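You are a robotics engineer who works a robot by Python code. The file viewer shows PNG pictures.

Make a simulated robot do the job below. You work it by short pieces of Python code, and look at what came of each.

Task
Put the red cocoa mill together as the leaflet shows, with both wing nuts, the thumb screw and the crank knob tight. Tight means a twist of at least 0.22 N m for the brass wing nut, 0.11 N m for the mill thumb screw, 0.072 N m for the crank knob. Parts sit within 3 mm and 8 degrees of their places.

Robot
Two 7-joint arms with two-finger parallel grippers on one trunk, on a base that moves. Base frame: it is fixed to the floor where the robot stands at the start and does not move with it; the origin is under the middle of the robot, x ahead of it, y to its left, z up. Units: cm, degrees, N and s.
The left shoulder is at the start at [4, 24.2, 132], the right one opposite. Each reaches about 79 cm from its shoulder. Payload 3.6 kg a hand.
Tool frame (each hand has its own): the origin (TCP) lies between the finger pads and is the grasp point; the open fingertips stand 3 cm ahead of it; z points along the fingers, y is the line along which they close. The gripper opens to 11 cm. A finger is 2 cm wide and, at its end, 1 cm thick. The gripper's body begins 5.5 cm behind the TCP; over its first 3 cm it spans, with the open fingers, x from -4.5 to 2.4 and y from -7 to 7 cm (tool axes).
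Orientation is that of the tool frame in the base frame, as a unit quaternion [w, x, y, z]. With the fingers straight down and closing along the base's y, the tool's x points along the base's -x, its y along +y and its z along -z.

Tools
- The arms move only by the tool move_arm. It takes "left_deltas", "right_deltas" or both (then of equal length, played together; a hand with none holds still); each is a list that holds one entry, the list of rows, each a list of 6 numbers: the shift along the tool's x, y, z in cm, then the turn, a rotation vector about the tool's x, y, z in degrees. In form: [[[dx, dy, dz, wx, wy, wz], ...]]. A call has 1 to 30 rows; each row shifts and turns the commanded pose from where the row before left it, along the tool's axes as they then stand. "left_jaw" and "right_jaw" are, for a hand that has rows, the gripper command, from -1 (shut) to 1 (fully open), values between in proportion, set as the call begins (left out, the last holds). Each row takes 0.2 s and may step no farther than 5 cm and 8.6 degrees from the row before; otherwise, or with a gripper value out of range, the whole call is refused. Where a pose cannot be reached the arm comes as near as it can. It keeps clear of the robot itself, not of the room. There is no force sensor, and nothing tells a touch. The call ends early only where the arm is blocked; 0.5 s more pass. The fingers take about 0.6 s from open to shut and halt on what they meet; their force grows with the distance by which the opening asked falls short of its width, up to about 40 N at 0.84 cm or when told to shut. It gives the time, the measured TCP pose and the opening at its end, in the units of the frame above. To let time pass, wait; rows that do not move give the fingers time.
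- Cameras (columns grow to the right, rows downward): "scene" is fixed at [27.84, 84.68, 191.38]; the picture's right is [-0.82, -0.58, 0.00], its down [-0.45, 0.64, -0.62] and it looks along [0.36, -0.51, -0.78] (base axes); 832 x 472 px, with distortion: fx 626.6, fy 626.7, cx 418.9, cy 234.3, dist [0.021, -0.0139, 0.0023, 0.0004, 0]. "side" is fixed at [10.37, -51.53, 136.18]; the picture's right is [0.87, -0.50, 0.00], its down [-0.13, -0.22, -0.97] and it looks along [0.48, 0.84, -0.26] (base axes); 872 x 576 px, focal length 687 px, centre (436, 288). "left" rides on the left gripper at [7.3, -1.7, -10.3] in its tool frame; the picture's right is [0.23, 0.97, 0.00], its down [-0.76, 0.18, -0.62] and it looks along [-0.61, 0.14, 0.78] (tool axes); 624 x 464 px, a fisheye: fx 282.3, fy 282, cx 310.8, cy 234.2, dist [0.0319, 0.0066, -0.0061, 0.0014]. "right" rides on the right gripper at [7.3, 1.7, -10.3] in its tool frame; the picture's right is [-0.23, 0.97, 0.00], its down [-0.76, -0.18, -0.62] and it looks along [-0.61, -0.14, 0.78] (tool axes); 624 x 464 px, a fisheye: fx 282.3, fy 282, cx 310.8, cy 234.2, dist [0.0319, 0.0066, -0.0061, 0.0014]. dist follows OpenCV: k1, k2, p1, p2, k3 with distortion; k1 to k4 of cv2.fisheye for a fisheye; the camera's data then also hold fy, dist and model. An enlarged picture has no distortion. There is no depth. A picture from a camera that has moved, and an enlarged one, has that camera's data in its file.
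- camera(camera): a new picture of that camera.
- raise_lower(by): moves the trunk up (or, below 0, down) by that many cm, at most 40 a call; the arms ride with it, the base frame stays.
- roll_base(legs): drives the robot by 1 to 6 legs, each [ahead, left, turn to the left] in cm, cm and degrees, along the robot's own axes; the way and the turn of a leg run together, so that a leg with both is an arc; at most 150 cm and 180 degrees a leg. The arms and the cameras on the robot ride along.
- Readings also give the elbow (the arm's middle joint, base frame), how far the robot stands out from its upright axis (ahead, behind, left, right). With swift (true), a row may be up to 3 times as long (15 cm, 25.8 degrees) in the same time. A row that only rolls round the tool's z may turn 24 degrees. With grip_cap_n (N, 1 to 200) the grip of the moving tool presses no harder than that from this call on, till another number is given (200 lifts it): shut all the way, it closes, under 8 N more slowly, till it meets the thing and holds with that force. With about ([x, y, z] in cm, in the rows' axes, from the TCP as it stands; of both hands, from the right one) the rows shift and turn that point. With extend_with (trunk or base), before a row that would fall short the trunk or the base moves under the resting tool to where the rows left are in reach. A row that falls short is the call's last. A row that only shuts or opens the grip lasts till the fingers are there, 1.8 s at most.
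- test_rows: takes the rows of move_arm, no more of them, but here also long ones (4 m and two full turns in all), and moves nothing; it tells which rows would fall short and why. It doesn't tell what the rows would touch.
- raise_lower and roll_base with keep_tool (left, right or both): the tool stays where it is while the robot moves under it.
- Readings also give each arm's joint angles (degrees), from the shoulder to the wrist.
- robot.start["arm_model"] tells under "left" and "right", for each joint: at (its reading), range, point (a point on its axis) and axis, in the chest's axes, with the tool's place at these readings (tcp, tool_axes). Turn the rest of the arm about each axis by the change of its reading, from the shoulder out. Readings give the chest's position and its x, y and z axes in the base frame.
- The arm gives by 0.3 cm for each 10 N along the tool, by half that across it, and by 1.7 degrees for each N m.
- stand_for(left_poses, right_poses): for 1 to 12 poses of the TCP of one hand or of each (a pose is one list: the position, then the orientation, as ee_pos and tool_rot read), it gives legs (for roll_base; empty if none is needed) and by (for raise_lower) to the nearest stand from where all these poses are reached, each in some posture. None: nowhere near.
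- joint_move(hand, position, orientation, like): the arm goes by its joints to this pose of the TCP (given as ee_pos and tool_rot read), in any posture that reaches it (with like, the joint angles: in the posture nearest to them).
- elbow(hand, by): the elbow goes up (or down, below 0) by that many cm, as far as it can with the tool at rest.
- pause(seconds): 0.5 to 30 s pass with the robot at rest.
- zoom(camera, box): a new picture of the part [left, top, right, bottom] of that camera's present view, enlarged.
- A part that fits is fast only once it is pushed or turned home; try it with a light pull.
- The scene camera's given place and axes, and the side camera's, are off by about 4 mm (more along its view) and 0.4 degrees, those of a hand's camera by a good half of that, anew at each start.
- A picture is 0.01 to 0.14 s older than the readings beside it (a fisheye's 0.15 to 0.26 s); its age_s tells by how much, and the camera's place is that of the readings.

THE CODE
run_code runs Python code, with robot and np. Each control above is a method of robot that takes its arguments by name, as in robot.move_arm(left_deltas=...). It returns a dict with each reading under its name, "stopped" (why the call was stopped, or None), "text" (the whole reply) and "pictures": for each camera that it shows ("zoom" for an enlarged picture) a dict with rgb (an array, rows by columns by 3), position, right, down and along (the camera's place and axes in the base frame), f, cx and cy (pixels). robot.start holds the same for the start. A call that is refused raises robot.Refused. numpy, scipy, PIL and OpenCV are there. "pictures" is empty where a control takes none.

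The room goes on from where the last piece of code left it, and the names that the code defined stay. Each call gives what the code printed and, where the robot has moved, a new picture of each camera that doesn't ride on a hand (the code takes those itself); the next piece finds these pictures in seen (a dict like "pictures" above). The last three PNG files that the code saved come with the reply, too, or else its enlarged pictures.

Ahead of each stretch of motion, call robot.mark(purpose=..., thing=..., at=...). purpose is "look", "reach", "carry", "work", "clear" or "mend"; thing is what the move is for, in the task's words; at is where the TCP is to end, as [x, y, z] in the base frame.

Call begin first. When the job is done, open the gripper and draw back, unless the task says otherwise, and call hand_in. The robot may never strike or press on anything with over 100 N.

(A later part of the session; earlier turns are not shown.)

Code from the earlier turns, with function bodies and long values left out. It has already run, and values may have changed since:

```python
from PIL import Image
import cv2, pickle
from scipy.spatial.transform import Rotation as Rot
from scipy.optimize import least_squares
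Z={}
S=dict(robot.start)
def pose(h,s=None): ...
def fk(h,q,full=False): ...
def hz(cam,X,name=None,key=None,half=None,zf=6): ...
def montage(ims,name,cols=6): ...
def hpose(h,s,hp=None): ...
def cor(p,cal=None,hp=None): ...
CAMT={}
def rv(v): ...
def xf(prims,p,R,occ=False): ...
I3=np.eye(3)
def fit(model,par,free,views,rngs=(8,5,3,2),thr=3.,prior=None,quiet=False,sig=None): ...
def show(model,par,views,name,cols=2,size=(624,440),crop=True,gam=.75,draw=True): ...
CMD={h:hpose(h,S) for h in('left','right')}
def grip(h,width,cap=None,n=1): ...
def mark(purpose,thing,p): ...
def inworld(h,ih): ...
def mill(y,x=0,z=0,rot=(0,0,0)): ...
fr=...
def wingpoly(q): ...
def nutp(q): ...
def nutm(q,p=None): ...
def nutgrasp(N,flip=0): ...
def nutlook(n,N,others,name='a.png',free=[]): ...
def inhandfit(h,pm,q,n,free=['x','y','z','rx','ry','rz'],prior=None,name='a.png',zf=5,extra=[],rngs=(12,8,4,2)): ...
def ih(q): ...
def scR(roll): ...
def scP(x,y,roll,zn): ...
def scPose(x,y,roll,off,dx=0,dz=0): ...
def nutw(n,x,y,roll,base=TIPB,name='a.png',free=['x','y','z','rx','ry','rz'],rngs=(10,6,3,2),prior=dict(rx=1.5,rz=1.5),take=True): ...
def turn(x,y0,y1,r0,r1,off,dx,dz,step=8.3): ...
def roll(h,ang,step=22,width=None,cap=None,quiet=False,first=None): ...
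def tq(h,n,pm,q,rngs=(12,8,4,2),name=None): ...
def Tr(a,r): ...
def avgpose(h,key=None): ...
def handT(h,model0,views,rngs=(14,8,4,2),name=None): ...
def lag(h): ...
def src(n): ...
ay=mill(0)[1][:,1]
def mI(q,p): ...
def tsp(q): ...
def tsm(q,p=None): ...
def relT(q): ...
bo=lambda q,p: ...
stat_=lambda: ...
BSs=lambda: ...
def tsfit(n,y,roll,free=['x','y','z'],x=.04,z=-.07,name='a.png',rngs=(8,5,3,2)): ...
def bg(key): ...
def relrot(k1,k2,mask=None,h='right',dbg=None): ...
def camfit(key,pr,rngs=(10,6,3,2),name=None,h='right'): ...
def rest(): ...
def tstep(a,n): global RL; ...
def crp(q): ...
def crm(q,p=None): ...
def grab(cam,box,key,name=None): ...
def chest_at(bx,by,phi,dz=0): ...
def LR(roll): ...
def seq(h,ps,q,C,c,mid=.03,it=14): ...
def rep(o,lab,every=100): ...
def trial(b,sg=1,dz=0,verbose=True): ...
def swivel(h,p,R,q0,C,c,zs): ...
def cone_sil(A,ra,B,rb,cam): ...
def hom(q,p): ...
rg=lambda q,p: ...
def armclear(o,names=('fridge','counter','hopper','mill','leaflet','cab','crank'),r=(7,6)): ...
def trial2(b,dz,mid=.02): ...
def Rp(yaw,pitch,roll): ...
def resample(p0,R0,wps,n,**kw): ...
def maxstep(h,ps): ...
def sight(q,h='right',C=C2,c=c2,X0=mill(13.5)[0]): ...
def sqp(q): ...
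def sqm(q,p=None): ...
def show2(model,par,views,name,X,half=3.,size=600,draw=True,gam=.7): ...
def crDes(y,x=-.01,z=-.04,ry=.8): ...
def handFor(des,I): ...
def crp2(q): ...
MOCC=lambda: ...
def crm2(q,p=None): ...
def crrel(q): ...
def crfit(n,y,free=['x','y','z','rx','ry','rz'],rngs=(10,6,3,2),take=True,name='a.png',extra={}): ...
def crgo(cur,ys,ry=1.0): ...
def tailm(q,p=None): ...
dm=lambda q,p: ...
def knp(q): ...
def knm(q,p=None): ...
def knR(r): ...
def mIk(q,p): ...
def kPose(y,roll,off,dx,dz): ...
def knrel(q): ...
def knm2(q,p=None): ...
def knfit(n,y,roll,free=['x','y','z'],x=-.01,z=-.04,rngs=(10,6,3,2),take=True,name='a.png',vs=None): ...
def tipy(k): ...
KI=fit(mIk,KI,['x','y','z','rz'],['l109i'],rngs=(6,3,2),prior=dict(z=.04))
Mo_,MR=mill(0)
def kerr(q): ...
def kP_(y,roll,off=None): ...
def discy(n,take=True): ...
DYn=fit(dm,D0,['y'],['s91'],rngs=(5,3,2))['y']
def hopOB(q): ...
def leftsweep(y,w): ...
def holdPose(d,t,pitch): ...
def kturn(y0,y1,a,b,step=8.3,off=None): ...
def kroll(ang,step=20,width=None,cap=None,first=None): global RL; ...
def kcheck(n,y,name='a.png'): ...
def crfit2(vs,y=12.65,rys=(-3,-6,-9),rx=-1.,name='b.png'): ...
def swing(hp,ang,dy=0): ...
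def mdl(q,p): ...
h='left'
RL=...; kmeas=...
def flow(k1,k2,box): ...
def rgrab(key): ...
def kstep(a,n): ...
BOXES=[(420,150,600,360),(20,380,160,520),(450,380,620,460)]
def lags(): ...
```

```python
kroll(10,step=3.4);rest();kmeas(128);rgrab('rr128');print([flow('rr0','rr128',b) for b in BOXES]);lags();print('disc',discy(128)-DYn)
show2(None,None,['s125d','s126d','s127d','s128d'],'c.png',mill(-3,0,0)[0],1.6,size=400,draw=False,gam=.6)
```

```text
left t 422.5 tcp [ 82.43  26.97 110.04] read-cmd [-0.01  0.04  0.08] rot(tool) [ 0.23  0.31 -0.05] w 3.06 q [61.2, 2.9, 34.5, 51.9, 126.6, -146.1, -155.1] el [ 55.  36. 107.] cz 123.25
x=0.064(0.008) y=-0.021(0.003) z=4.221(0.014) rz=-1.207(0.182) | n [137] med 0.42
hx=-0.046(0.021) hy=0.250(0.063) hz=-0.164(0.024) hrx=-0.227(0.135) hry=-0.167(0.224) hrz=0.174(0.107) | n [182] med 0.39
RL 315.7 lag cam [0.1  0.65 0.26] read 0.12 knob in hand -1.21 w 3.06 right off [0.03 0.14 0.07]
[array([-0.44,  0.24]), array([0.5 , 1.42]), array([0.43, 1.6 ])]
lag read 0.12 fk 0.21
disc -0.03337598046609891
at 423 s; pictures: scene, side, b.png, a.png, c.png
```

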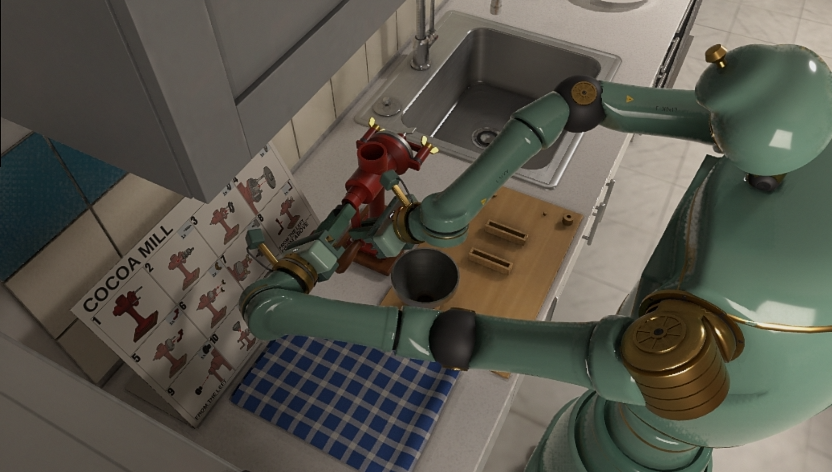

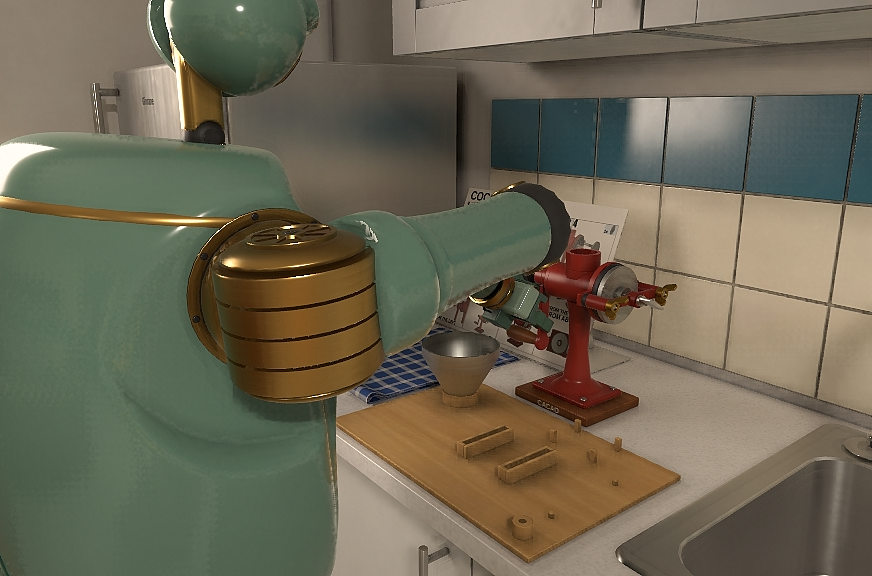

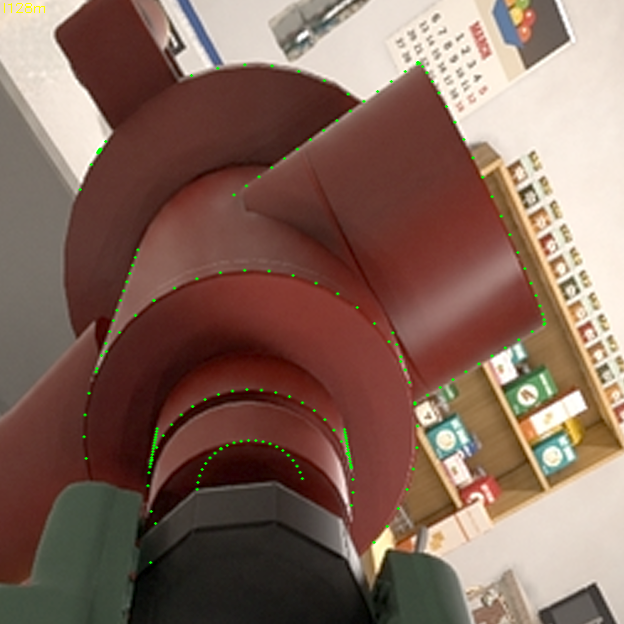

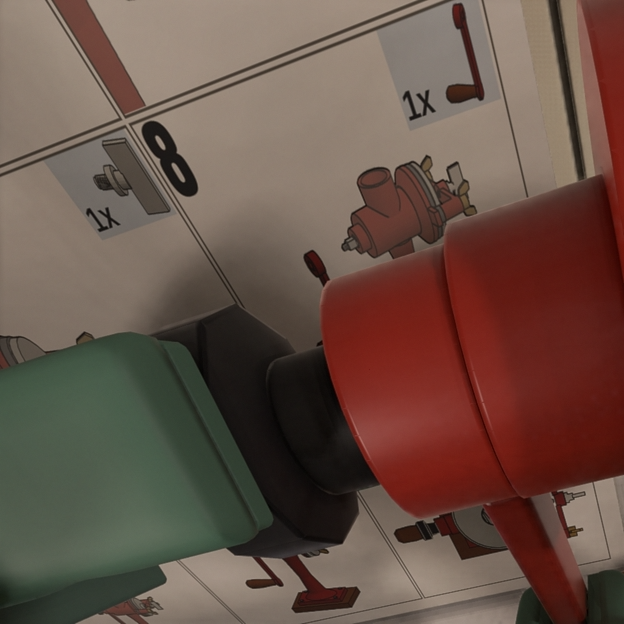

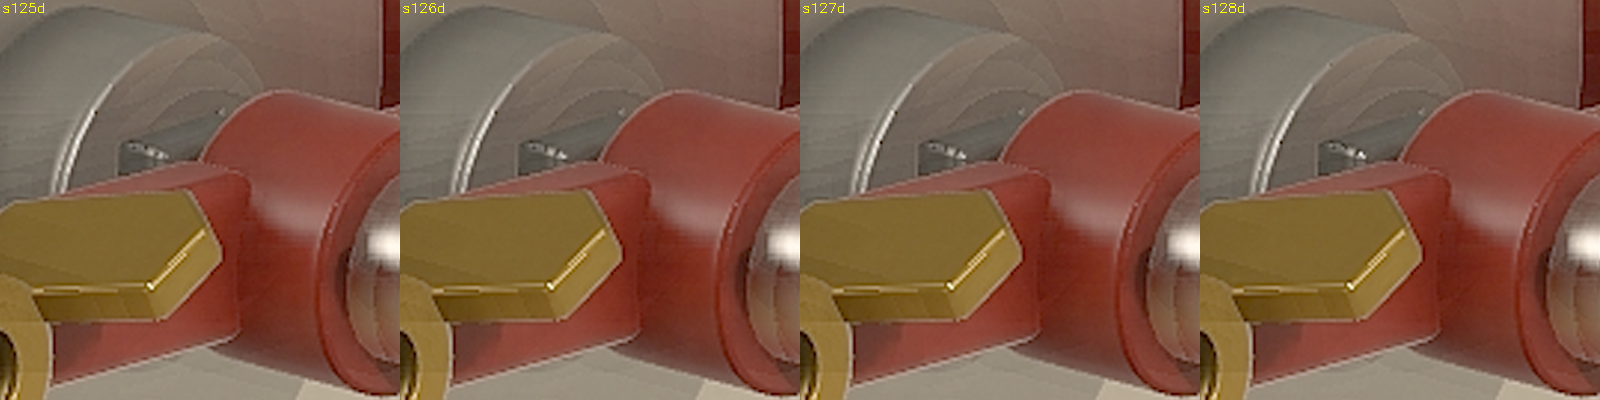

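```python
print(robot.test_rows(left_deltas=[[[0,0,0,0,0,4]]*2])['text'][:150])
kroll(8,step=2.7);rest();kmeas(129);rgrab('rr129');print([flow('rr0','rr129',b) for b in BOXES]);lags();print('disc',discy(129)-DYn)
show2(None,None,['s91','s127d','s128d','s129d'],'c.png',mill(-3,0,0)[0],1.6,size=400,draw=False,gam=.6)
```

```text
every row is in reach
left t 424.0 tcp [ 82.43  26.97 110.04] read-cmd [-0.01  0.04  0.08] rot(tool) [ 0.23  0.18 -0.34] w 3.06 q [61.7, 2.3, 36.0, 51.6, 126.2, -147.7, -162.0] el [ 55.  36. 107.] cz 123.25
x=0.054(0.008) y=-0.019(0.004) z=4.244(0.014) rz=-1.148(0.171) | n [137] med 0.43
hx=-0.049(0.021) hy=0.205(0.057) hz=-0.153(0.029) hrx=-0.283(0.153) hry=-0.177(0.232) hrz=0.181(0.123) | n [191] med 0.38
RL 323.7 lag cam [ 0.19  0.53 -0.21] read -0.34 knob in hand -1.15 w 3.06 right off [0.04 0.14 0.07]
[array([-0.42,  0.33]), array([0.43, 1.6 ]), array([0.47, 1.78])]
lag read -0.34 fk -0.17
disc -0.03255449614063455
at 425 s; pictures: scene, side, b.png, a.png, c.png
```

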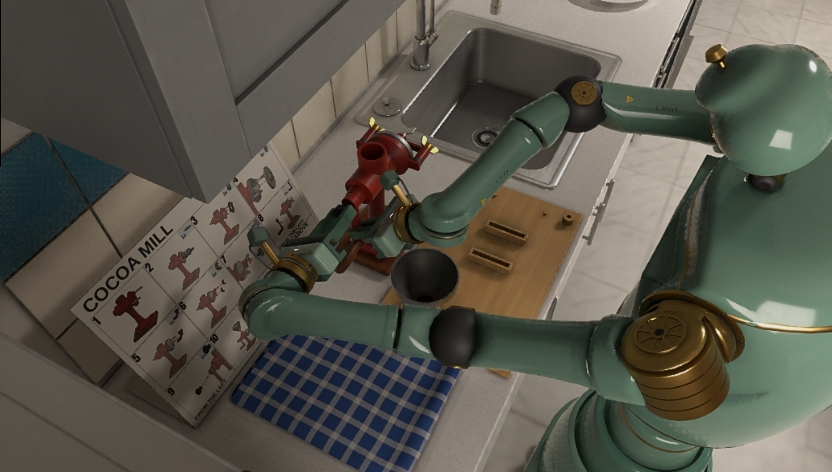

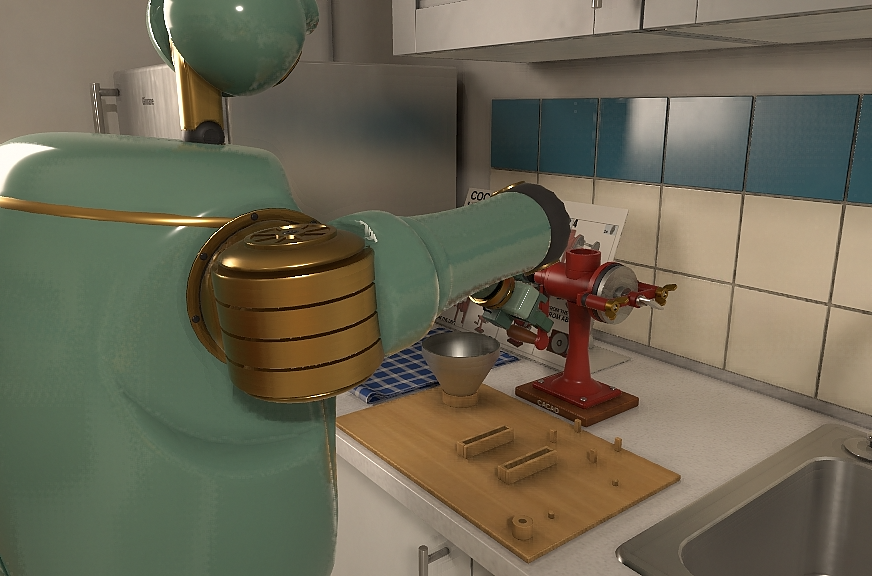

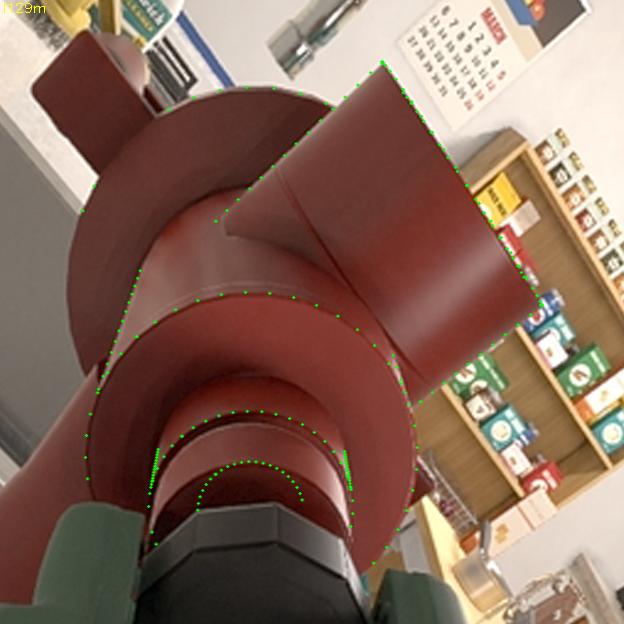

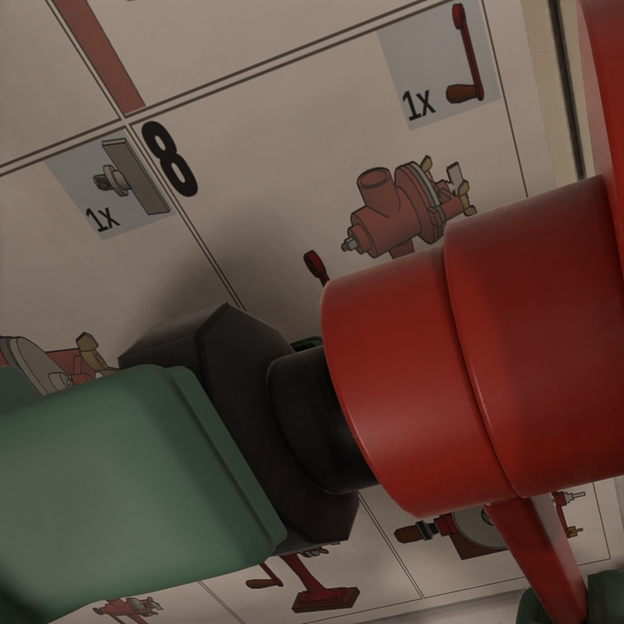

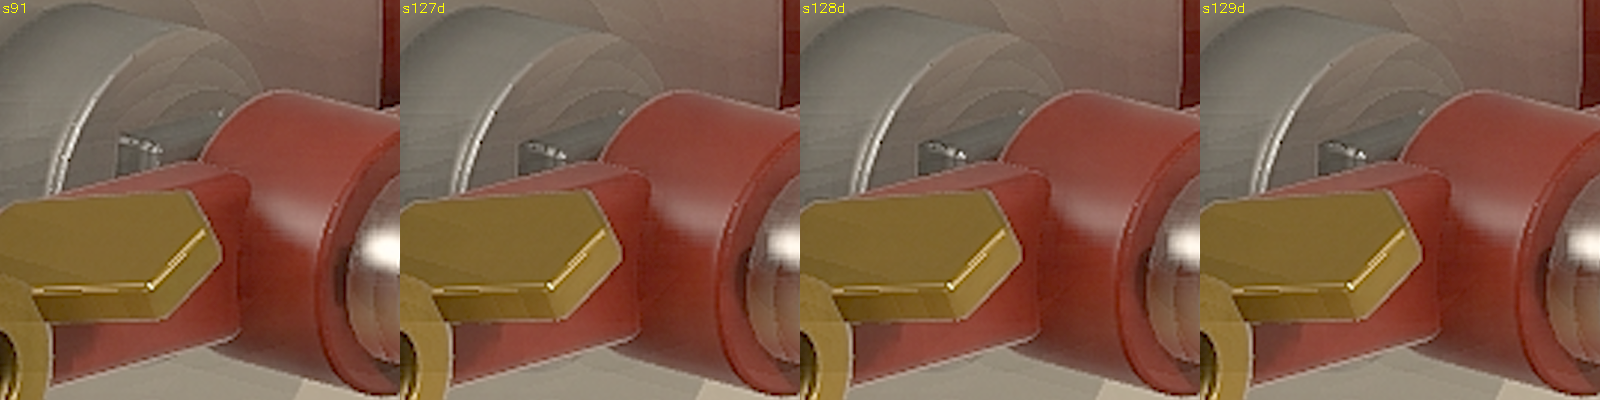

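```python
def farrot(k1,k2,mask,h='left'):
    a,b=Z[k1],Z[k2];g=lambda p:cv2.GaussianBlur(cv2.cvtColor(p['rgb'],cv2.COLOR_RGB2GRAY),(0,0),.8)
    A,B=g(a),g(b);P0=cv2.goodFeaturesToTrack(A,400,.02,5,mask=mask)
    P1,st,er=cv2.calcOpticalFlowPyrLK(A,B,P0,None,winSize=(15,15),maxLevel=2);k=st[:,0]==1;P0=P0[k,0];P1=P1[k,0]
    def dirs(p,P_):
        q=cor(p);A_=hpose(h,p['S'])[1].T@np.stack([q['right'],q['down'],q['along']],1)
        d=np.c_[(P_[:,0]-p['cx'])/p['f'],(P_[:,1]-p['cy'])/p['f'],np.ones(len(P_))]@A_.T;return d/np.linalg.norm(d,axis=1)[:,None]
    d0,d1=dirs(a,P0),dirs(b,P1)
    so=least_squares(lambda x:((d1@rv(x).T-d0)*a['f']).ravel(),np.zeros(3),loss='cauchy',f_scale=.2)
    return so.x.round(3),len(P0),np.median(abs(so.fun)).round(2)
grab('left',[210,20,470,200],'lA','a.png');hz(h,mill(9)[0],None,'lAm',zf=2.2)
grip(h,4.0,n=2);rest();grab('left',[210,20,470,200],'lB','b.png');hz(h,mill(9)[0],None,'lBm',zf=2.2)
rgrab('rr130');print([flow('rr0','rr130',b) for b in BOXES]);lags()
```

```text
left t 425.3 tcp [ 82.35  27.   110.01] read-cmd [-0.09  0.07  0.05] rot(tool) [0.32 0.06 0.1 ] w 3.98 q [61.7, 2.3, 36.0, 51.9, 126.1, -147.8, -162.3] el [ 55.  36. 107.] cz 123.26
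[array([-0.54,  0.27]), array([-0.62, -0.21]), array([-0.56, -0.4 ])]
lag read 0.1 fk 0.23
at 426 s; pictures: scene, side, a.png, b.png
```

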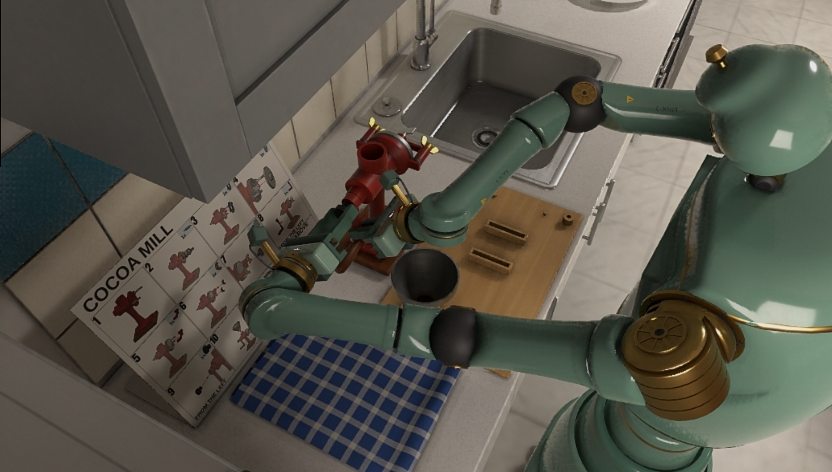

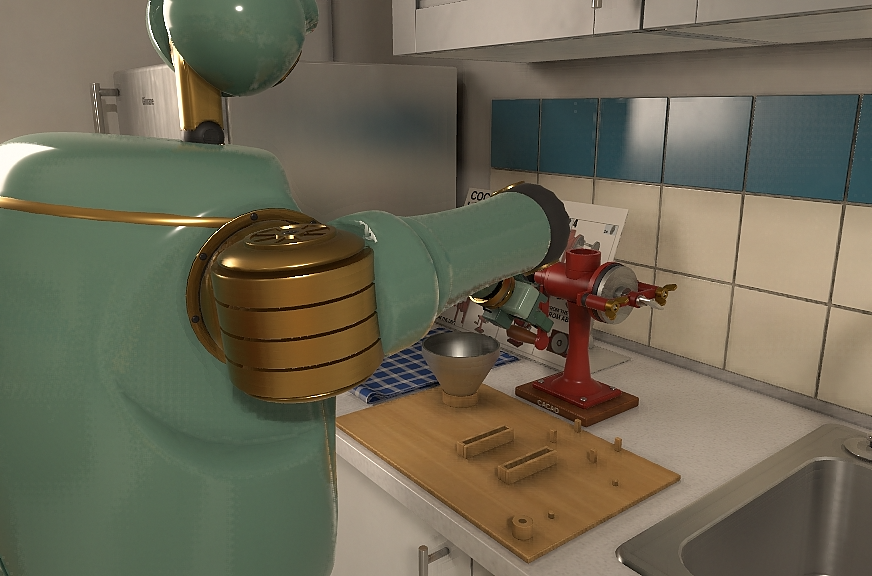

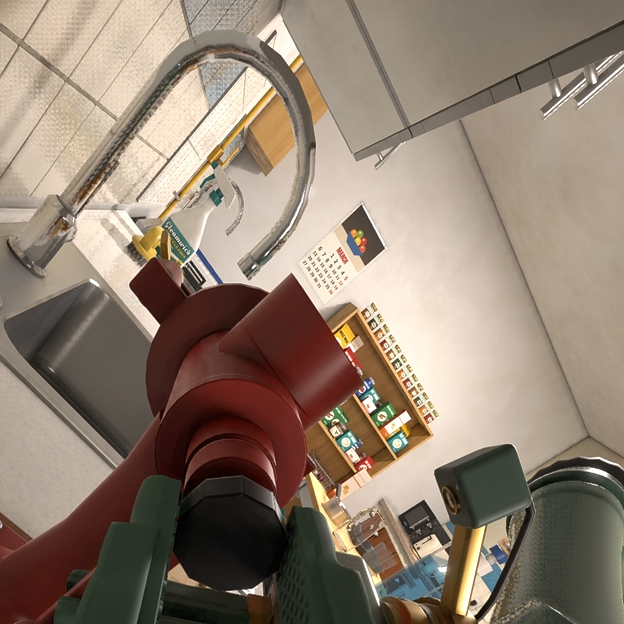

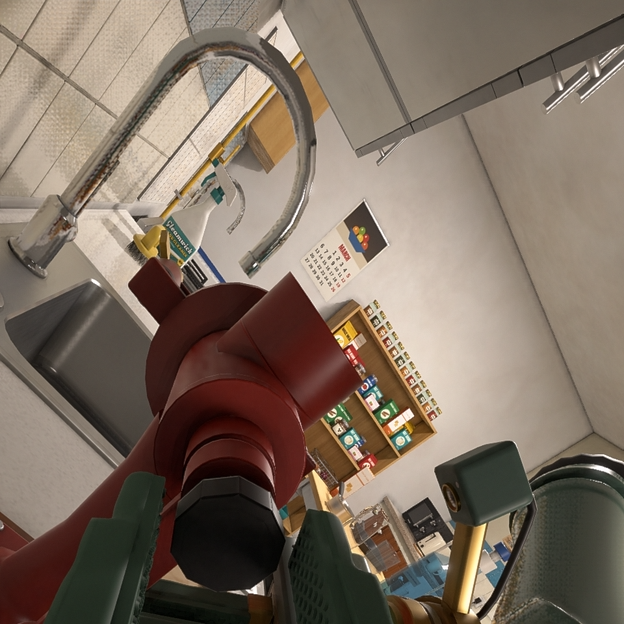

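```python
mk=np.zeros((624,624),np.uint8)
cv2.fillPoly(mk,[np.array([(300,260),(360,195),(395,245),(450,420),(430,470),(430,560),(370,570),(345,500),(320,440),(365,385),(335,310)])],255)
mk[0:160,200:624]=255;mk[130:260,140:250]=255;mk[20:160,150:330]=0
print(farrot('lA','lB',mk))
hz(h,inworld(h,(np.array([0,0,2.5]),I3))[0],None,'l130i',zf=4.5)
k=fit(mIk,dict(KI,x=0.05,y=0.,z=4.2,rz=-1.5),['x','y','z','rz'],['l130i'],rngs=(10,6,3,2),prior=dict(z=.04))
hz('scene',mill(14)[0],None,'c130',zf=6);show2(None,None,['c122','c130'],'b.png',mill(14.3)[0],2.2,draw=False,gam=.5)
```

```text
(array([ 0.097, -0.16 ,  0.503]), 363, np.float64(0.17))
x=0.110(0.007) y=-0.108(0.002) z=4.136(0.013) rz=-1.607(0.132) | n [183] med 0.41
at 426 s; pictures: b.png
```

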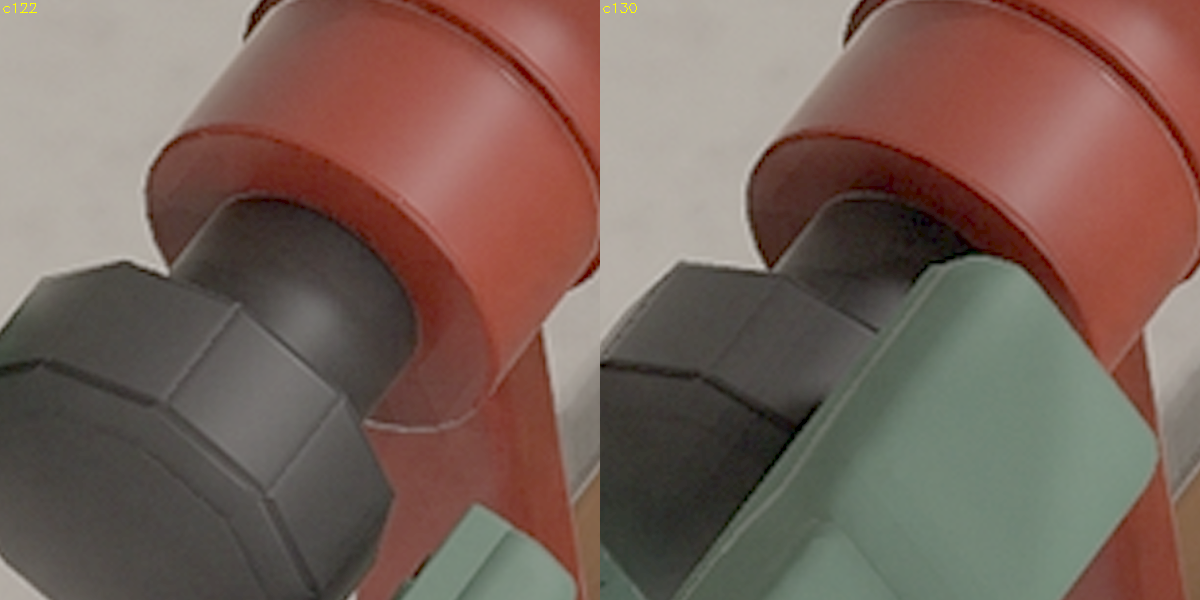

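```python
p,R=CMD[h]
kroll(-109.5,step=20,first=(p+MR@np.array([.06,0,0]),R))
kroll(20,step=5,width=0,cap=30);rest();kmeas(131);rgrab('rr131');print([flow('rr0','rr131',b) for b in BOXES]);lags();print('disc',discy(131)-DYn)
```

```text
left t 428.0 tcp [ 82.49  27.21 110.07] read-cmd [-0.01  0.29  0.11] rot(tool) [-0.34 -0.16 -0.07] w 3.98 q [57.3, 13.2, 10.9, 51.1, 136.1, -124.9, -66.6] el [ 54.  41. 106.] cz 123.2
left t 430.4 tcp [ 82.42  27.04 110.02] read-cmd [-0.08  0.11  0.06] rot(tool) [-0.1   0.06 -0.67] w 3.05 q [57.8, 11.5, 14.6, 51.0, 134.3, -128.2, -84.0] el [ 54.  40. 106.] cz 123.2
x=0.126(0.009) y=-0.004(0.004) z=4.334(0.016) rz=-0.836(0.253) | n [135] med 0.47
hx=0.063(0.032) hy=0.508(0.090) hz=-0.039(0.031) hrx=0.341(0.157) hry=0.353(0.304) hrz=-0.253(0.203) | n [140] med 0.52
RL 234.2 lag cam [ 0.51  0.13 -0.81] read -0.51 knob in hand -0.84 w 3.05 right off [0.06 0.13 0.07]
[array([-0.91,  2.1 ]), array([-0.  ,  3.24]), array([-0.31,  2.59])]
lag read -0.51 fk -0.37
disc -0.02572350080033825
at 431 s; pictures: scene, side, b.png, a.png
```

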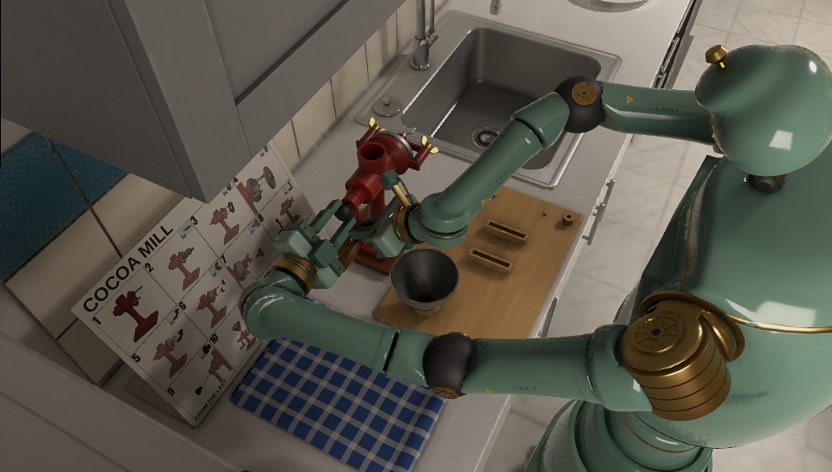

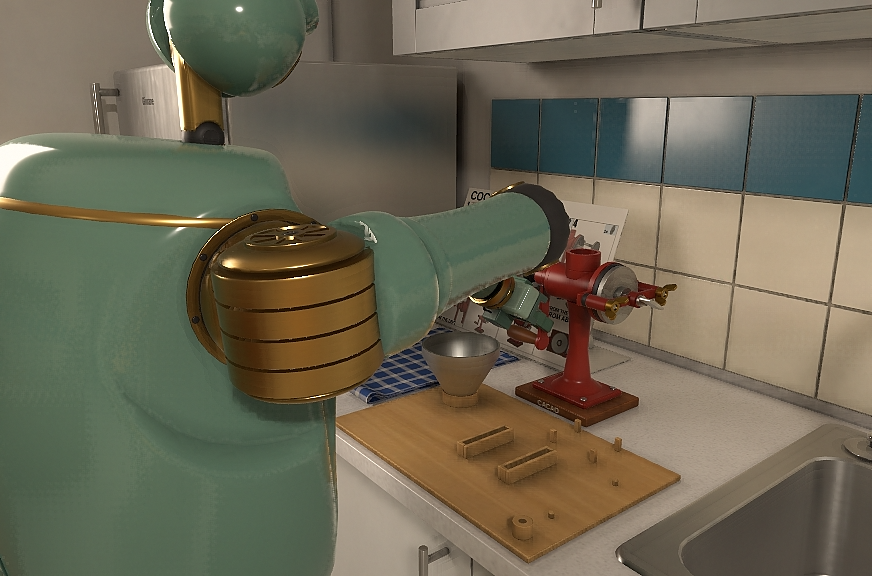

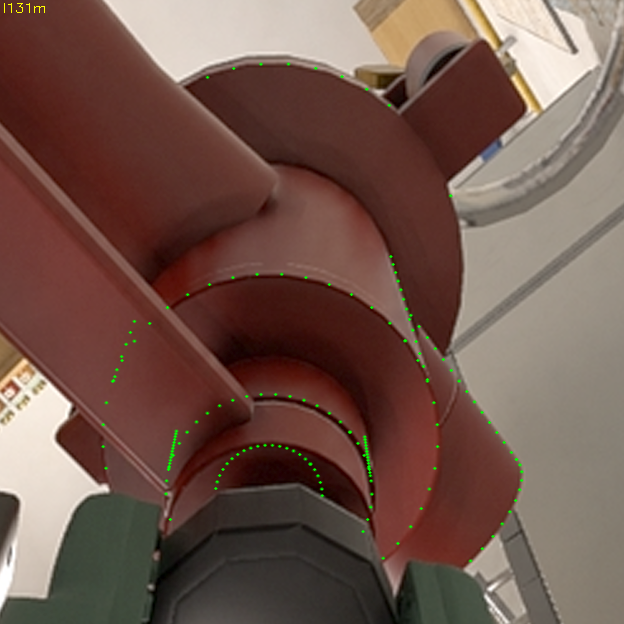

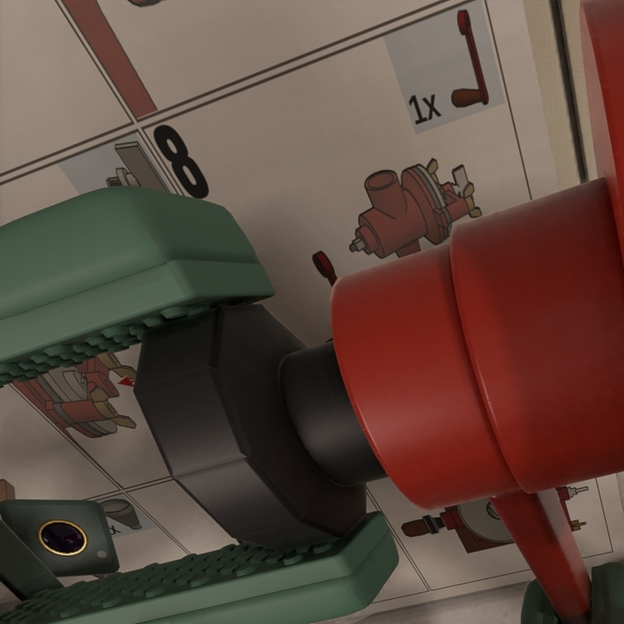

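```python
grab('left',[210,20,470,200],'lA','a.png')
mark('clear','crank knob',CMD['left'][0]+5*ay)
grip('left',4.6,n=2);rest();grab('left',[210,20,470,200],'lB',None)
rgrab('rr132');print([flow('rr0','rr132',b) for b in BOXES])
mark('clear','crank',CMD['right'][0]-6*CMD['right'][1][:,2])
grip('right',3.0,n=3)
hz('scene',mill(13,0,-3)[0],None,'c132',zf=6);hz('side',mill(13,0,-5)[0],None,'s132',zf=6)
o_=crfit2(['c132','s132'],y=12.58,rys=(0,2),rx=-.3)+crfit2(['c132','s132'],y=12.6,rys=(1,),rx=-2.5)
show(crm2,o_[1],['c132','s132'],'b.png');print('disc',discy(132)-DYn)
rgrab('rr133');montage([Z['rr132']['rgb'],Z['rr133']['rgb']],'c.png',2)
```

```text
left t 431.7 tcp [ 82.54  27.12 110.06] read-cmd [0.04 0.2  0.1 ] rot(tool) [ 0.2   0.06 -0.07] w 4.63 q [58.0, 11.5, 14.6, 50.8, 134.1, -128.3, -84.6] el [ 54.  40. 106.] cz 123.2
[array([-1.47,  0.3 ]), array([0.86, 0.45]), array([-0.88, -0.47])]
right t 433.2 tcp [ 80.51  21.54 103.37] read-cmd [0.09 0.06 0.09] rot(tool) [ 0.16 -0.22 -0.01] w 2.98 q [101.1, -18.8, -116.0, 61.4, -151.8, 71.8, 76.9] el [ 53.  -3. 124.] cz 123.2
x=82.523(0.008) y=21.274(0.009) z=109.829(0.009) rx=0.816(0.089) ry=0.654(0.082) rz=0.674(0.165) | n [113, 131] med 0.60
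inner face [ 0.019 12.499 -0.102] outer [ 0.002 13.999 -0.089] rot(mill x,y,z) [0.52 0.65 0.68]
x=82.520(0.009) y=21.277(0.010) z=109.827(0.009) rx=0.879(0.091) ry=-1.240(0.086) rz=0.495(0.180) | n [115, 135] med 0.63
inner face [ 0.017 12.502 -0.104] outer [ 0.004 14.002 -0.089] rot(mill x,y,z) [0.57 0.76 0.5 ]
x=82.504(0.009) y=21.264(0.009) z=109.830(0.009) rx=2.569(0.102) ry=-0.420(0.084) rz=-0.804(0.283) | n [118, 131] med 0.59
inner face [ 0.001 12.489 -0.101] outer [ 0.022 13.988 -0.099] rot(mill x,y,z) [ 0.08  0.59 -0.81]
disc -0.009041176450150346
at 433 s; pictures: scene, side, a.png, b.png, c.png
```

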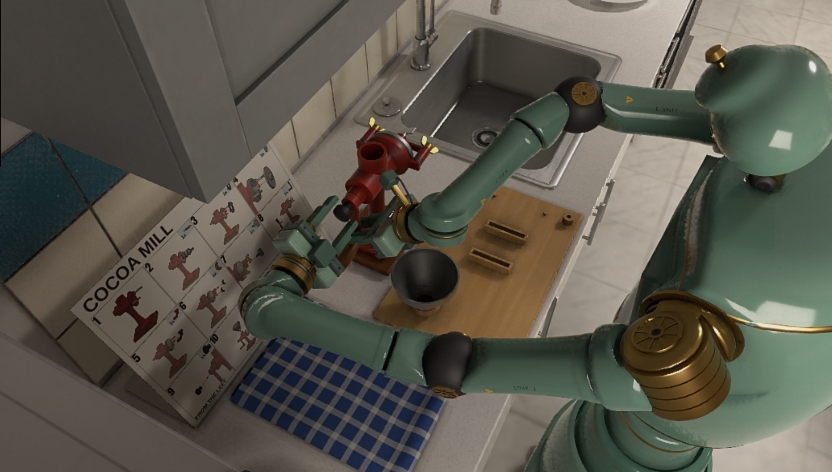

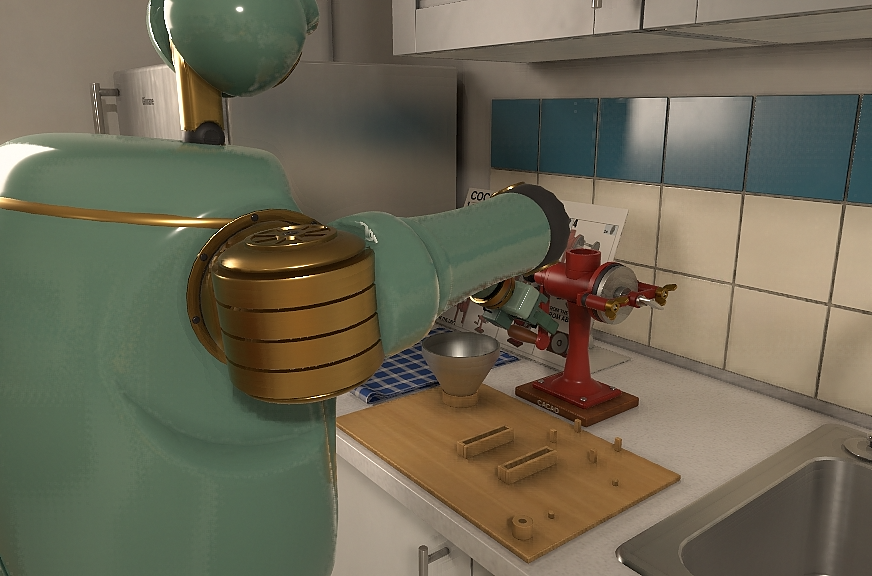

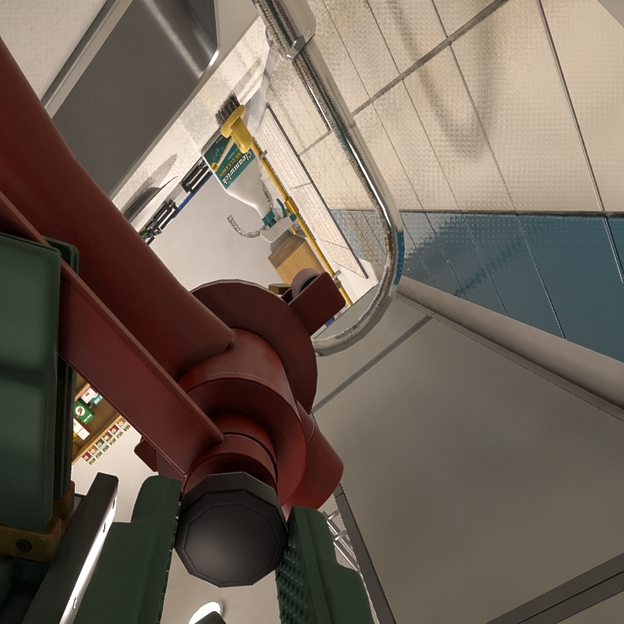

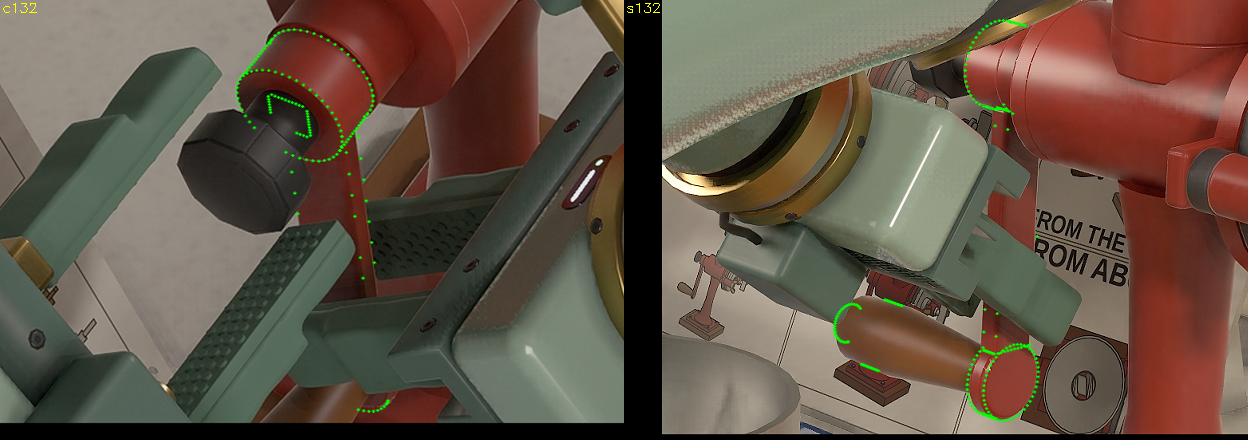

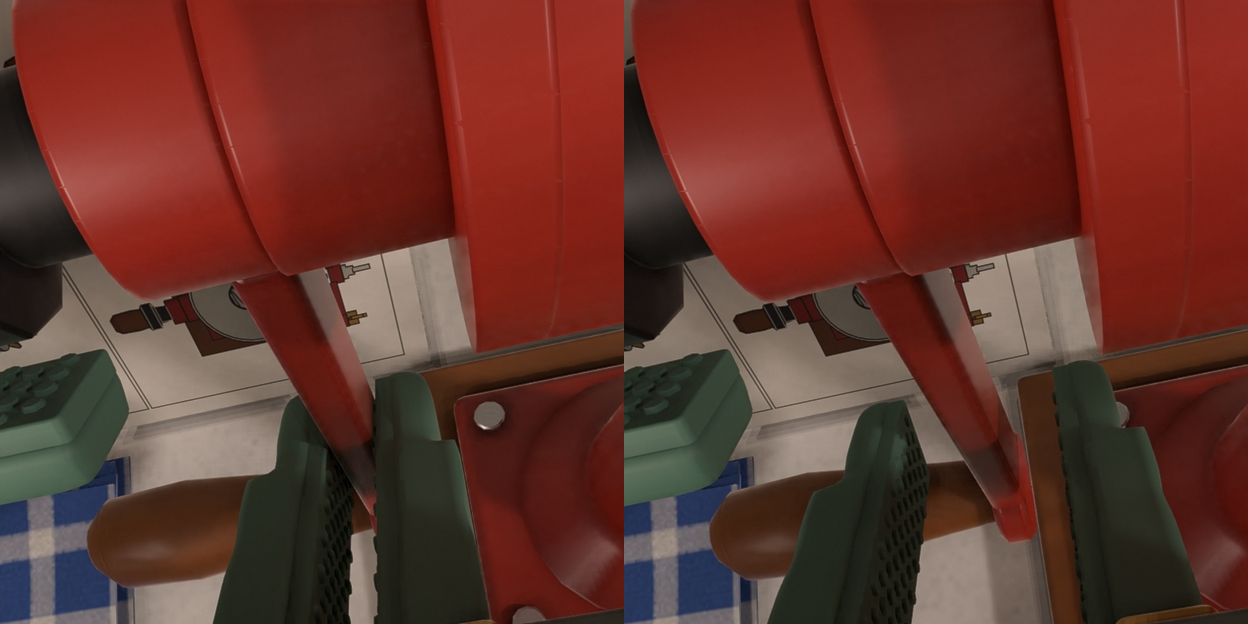

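```python
mk=np.zeros((624,624),np.uint8);mk[0:330,330:624]=255;mk[100:270,130:330]=255;mk[380:470,78:135]=255;mk[260:330,330:350]=0
print('spring-back',farrot('lA','lB',mk))
hz('scene',mill(14.5)[0],None,'c133',zf=6);hz('side',mill(14.5)[0],None,'s133',zf=6);hz('right',mill(14)[0],None,'r133',zf=3)
q=knfit(133,14.1,RL-1,take=False,free=['x','y','z','ry'],name=None)
show2(lambda a,p:knm(q)+xf(crp(o_[1])[:1],*fr(o_[1])),{},['c133','s133','r133'],'a.png',mill(14)[0],2.4,size=520,gam=.5)
show2(None,None,['c133','s133','r133'],'b.png',mill(14)[0],2.4,size=520,gam=.5,draw=False)
hz('side',mill(-2)[0],None,'s133d',zf=6);show2(None,None,['s91','s111d','s114d','s133d'],'c.png',mill(-3,0,0)[0],1.2,size=400,draw=False,gam=.6)
```

```text
spring-back (array([0.124, 0.135, 0.529]), 265, np.float64(0.21))
x=82.503(0.006) y=22.829(0.006) z=109.884(0.008) ry=-0.646(0.434) | n [195, 42] med 0.42
knob face [ 0.004 14.054 -0.047] dir deg [ 0. -0.] roll -126.2
at 433 s; pictures: a.png, b.png, c.png
```

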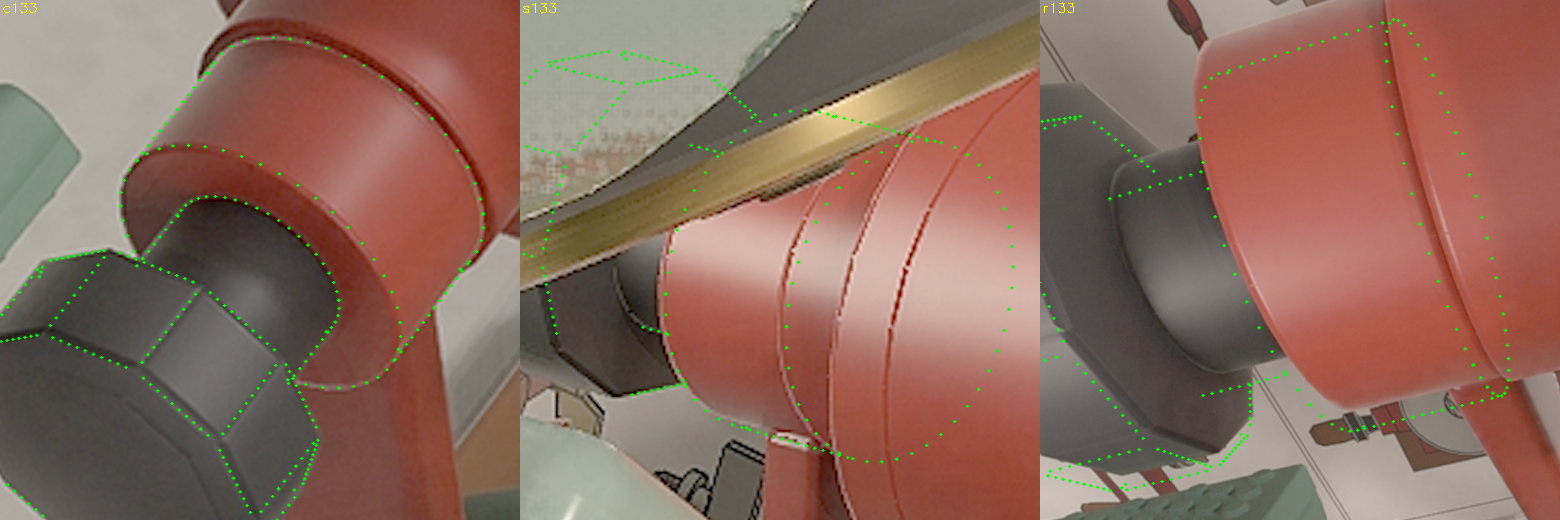

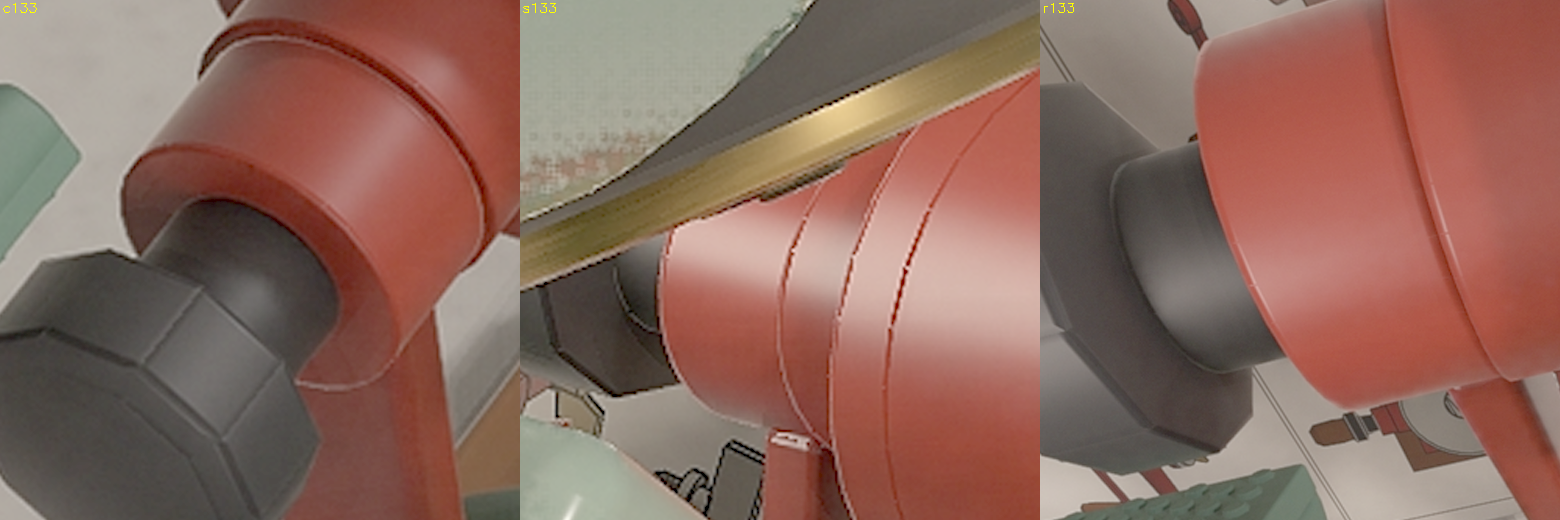

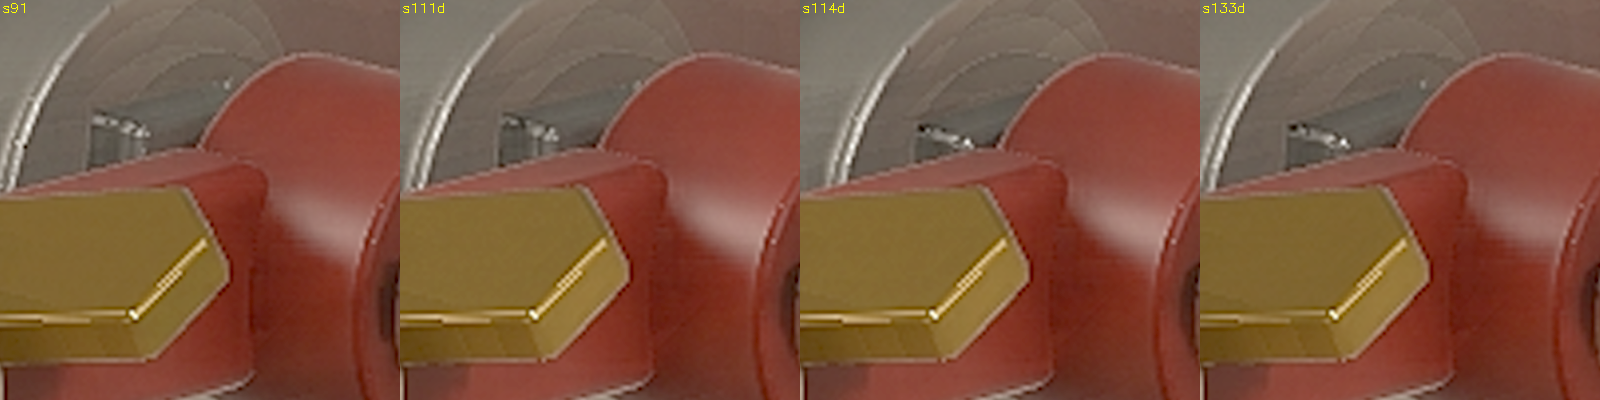

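```python
ref=Z['r133'];refc=cor('r133')
def asref(k):
    """picture k resampled into r133's view (same resting camera)"""
    a=Z[k];fa=lambda p:np.stack([p['right'],p['down'],p['along']],1)
    Ka=np.array([[a['f'],0,a['cx']],[0,a['f'],a['cy']],[0,0,1]]);Kb=np.array([[ref['f'],0,ref['cx']],[0,ref['f'],ref['cy']],[0,0,1]])
    print(k,round(a['f'],1),round(a['cx'],1),round(a['cy'],1),end=' | ')
    im=a['rgb'];s=cv2.cvtColor(im,cv2.COLOR_RGB2GRAY);r_=cv2.cvtColor(ref['rgb'],cv2.COLOR_RGB2GRAY)
    Hm=np.eye(3,dtype=np.float32);mk=np.zeros((624,624),np.uint8);mk[0:150,250:600]=255;mk[100:470,470:624]=255;mk[500:590,400:500]=255
    cc,Hm=cv2.findTransformECC(r_.astype(np.float32),s.astype(np.float32),np.eye(2,3,dtype=np.float32),cv2.MOTION_AFFINE,(3,200,1e-6),mk,9)
    return cv2.warpAffine(im,Hm,(624,624),flags=cv2.INTER_CUBIC+cv2.WARP_INVERSE_MAP)
ks=['r123','r124','r125','r126','r127','r128','r129','r131','r133'];ims={k:asref(k) for k in ks};print()
def edges(im,row):
    g=cv2.GaussianBlur(im.astype(np.float32),(0,0),1.2);return g[row]
import matplotlib
strip=np.vstack([np.clip(255*(ims[k][385:425,240:520]/255.)**.5,0,255).astype(np.uint8) for k in ks])
Image.fromarray(cv2.resize(strip,None,fx=3,fy=2,interpolation=cv2.INTER_CUBIC)).save('a.png')
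show2(None,None,['c103','c122','c130','c133'],'b.png',mill(13.3)[0],2.2,size=400,draw=False,gam=.5)
```

```text
r123 516.9 585.6 683.2 | r124 516.9 585.6 683.2 | r125 516.9 585.6 683.2 | r126 516.9 585.6 683.2 | r127 522.9 582.0 687.6 | r128 522.9 582.0 687.6 | r129 522.9 582.0 687.6 | r131 510.8 585.8 677.0 | r133 513.9 587.4 681.0 | 
Traceback (most recent call last):
  File "code214", line 15, in <module>
    import matplotlib
ModuleNotFoundError: No module named 'matplotlib'
at 433 s; pictures: none, as the robot has not moved
```

```python
strip=np.vstack([np.clip(255*(ims[k][385:425,240:520]/255.)**.5,0,255).astype(np.uint8) for k in ks])
Image.fromarray(cv2.resize(strip,None,fx=4,fy=2,interpolation=cv2.INTER_CUBIC)).save('a.png')
show2(None,None,['c103','c122','c130','c133'],'b.png',mill(13.3)[0],2.2,size=400,draw=False,gam=.5)
for k in ks:
    g=cv2.GaussianBlur(ims[k].astype(np.float32),(0,0),1.);lum=g.sum(2)
    def ed(row,a,b,f):
        v=f[row-4:row+5,a:b].mean(0);d=np.abs(np.gradient(v));i=int(d[1:-1].argmax())+1;return a+i+.5*(d[i-1]-d[i+1])/(d[i-1]-2*d[i]+d[i+1])
    print(k,'stem root %.1f'%ed(392,262,295,lum),'hub outer %.1f'%ed(392,325,365,g[...,0]),'hub/boss %.1f'%ed(360,450,490,lum))
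```

```text
r123 stem root 278.1 hub outer 342.4 hub/boss 471.5
r124 stem root 278.8 hub outer 342.9 hub/boss 471.3
r125 stem root 278.7 hub outer 342.8 hub/boss 471.2
r126 stem root 274.8 hub outer 342.6 hub/boss 471.0
r127 stem root 274.0 hub outer 342.7 hub/boss 471.1
r128 stem root 278.3 hub outer 342.6 hub/boss 471.2
r129 stem root 278.4 hub outer 342.8 hub/boss 471.2
r131 stem root 281.3 hub outer 345.1 hub/boss 471.4
r133 stem root 279.2 hub outer 343.0 hub/boss 470.8
at 433 s; pictures: a.png, b.png
```

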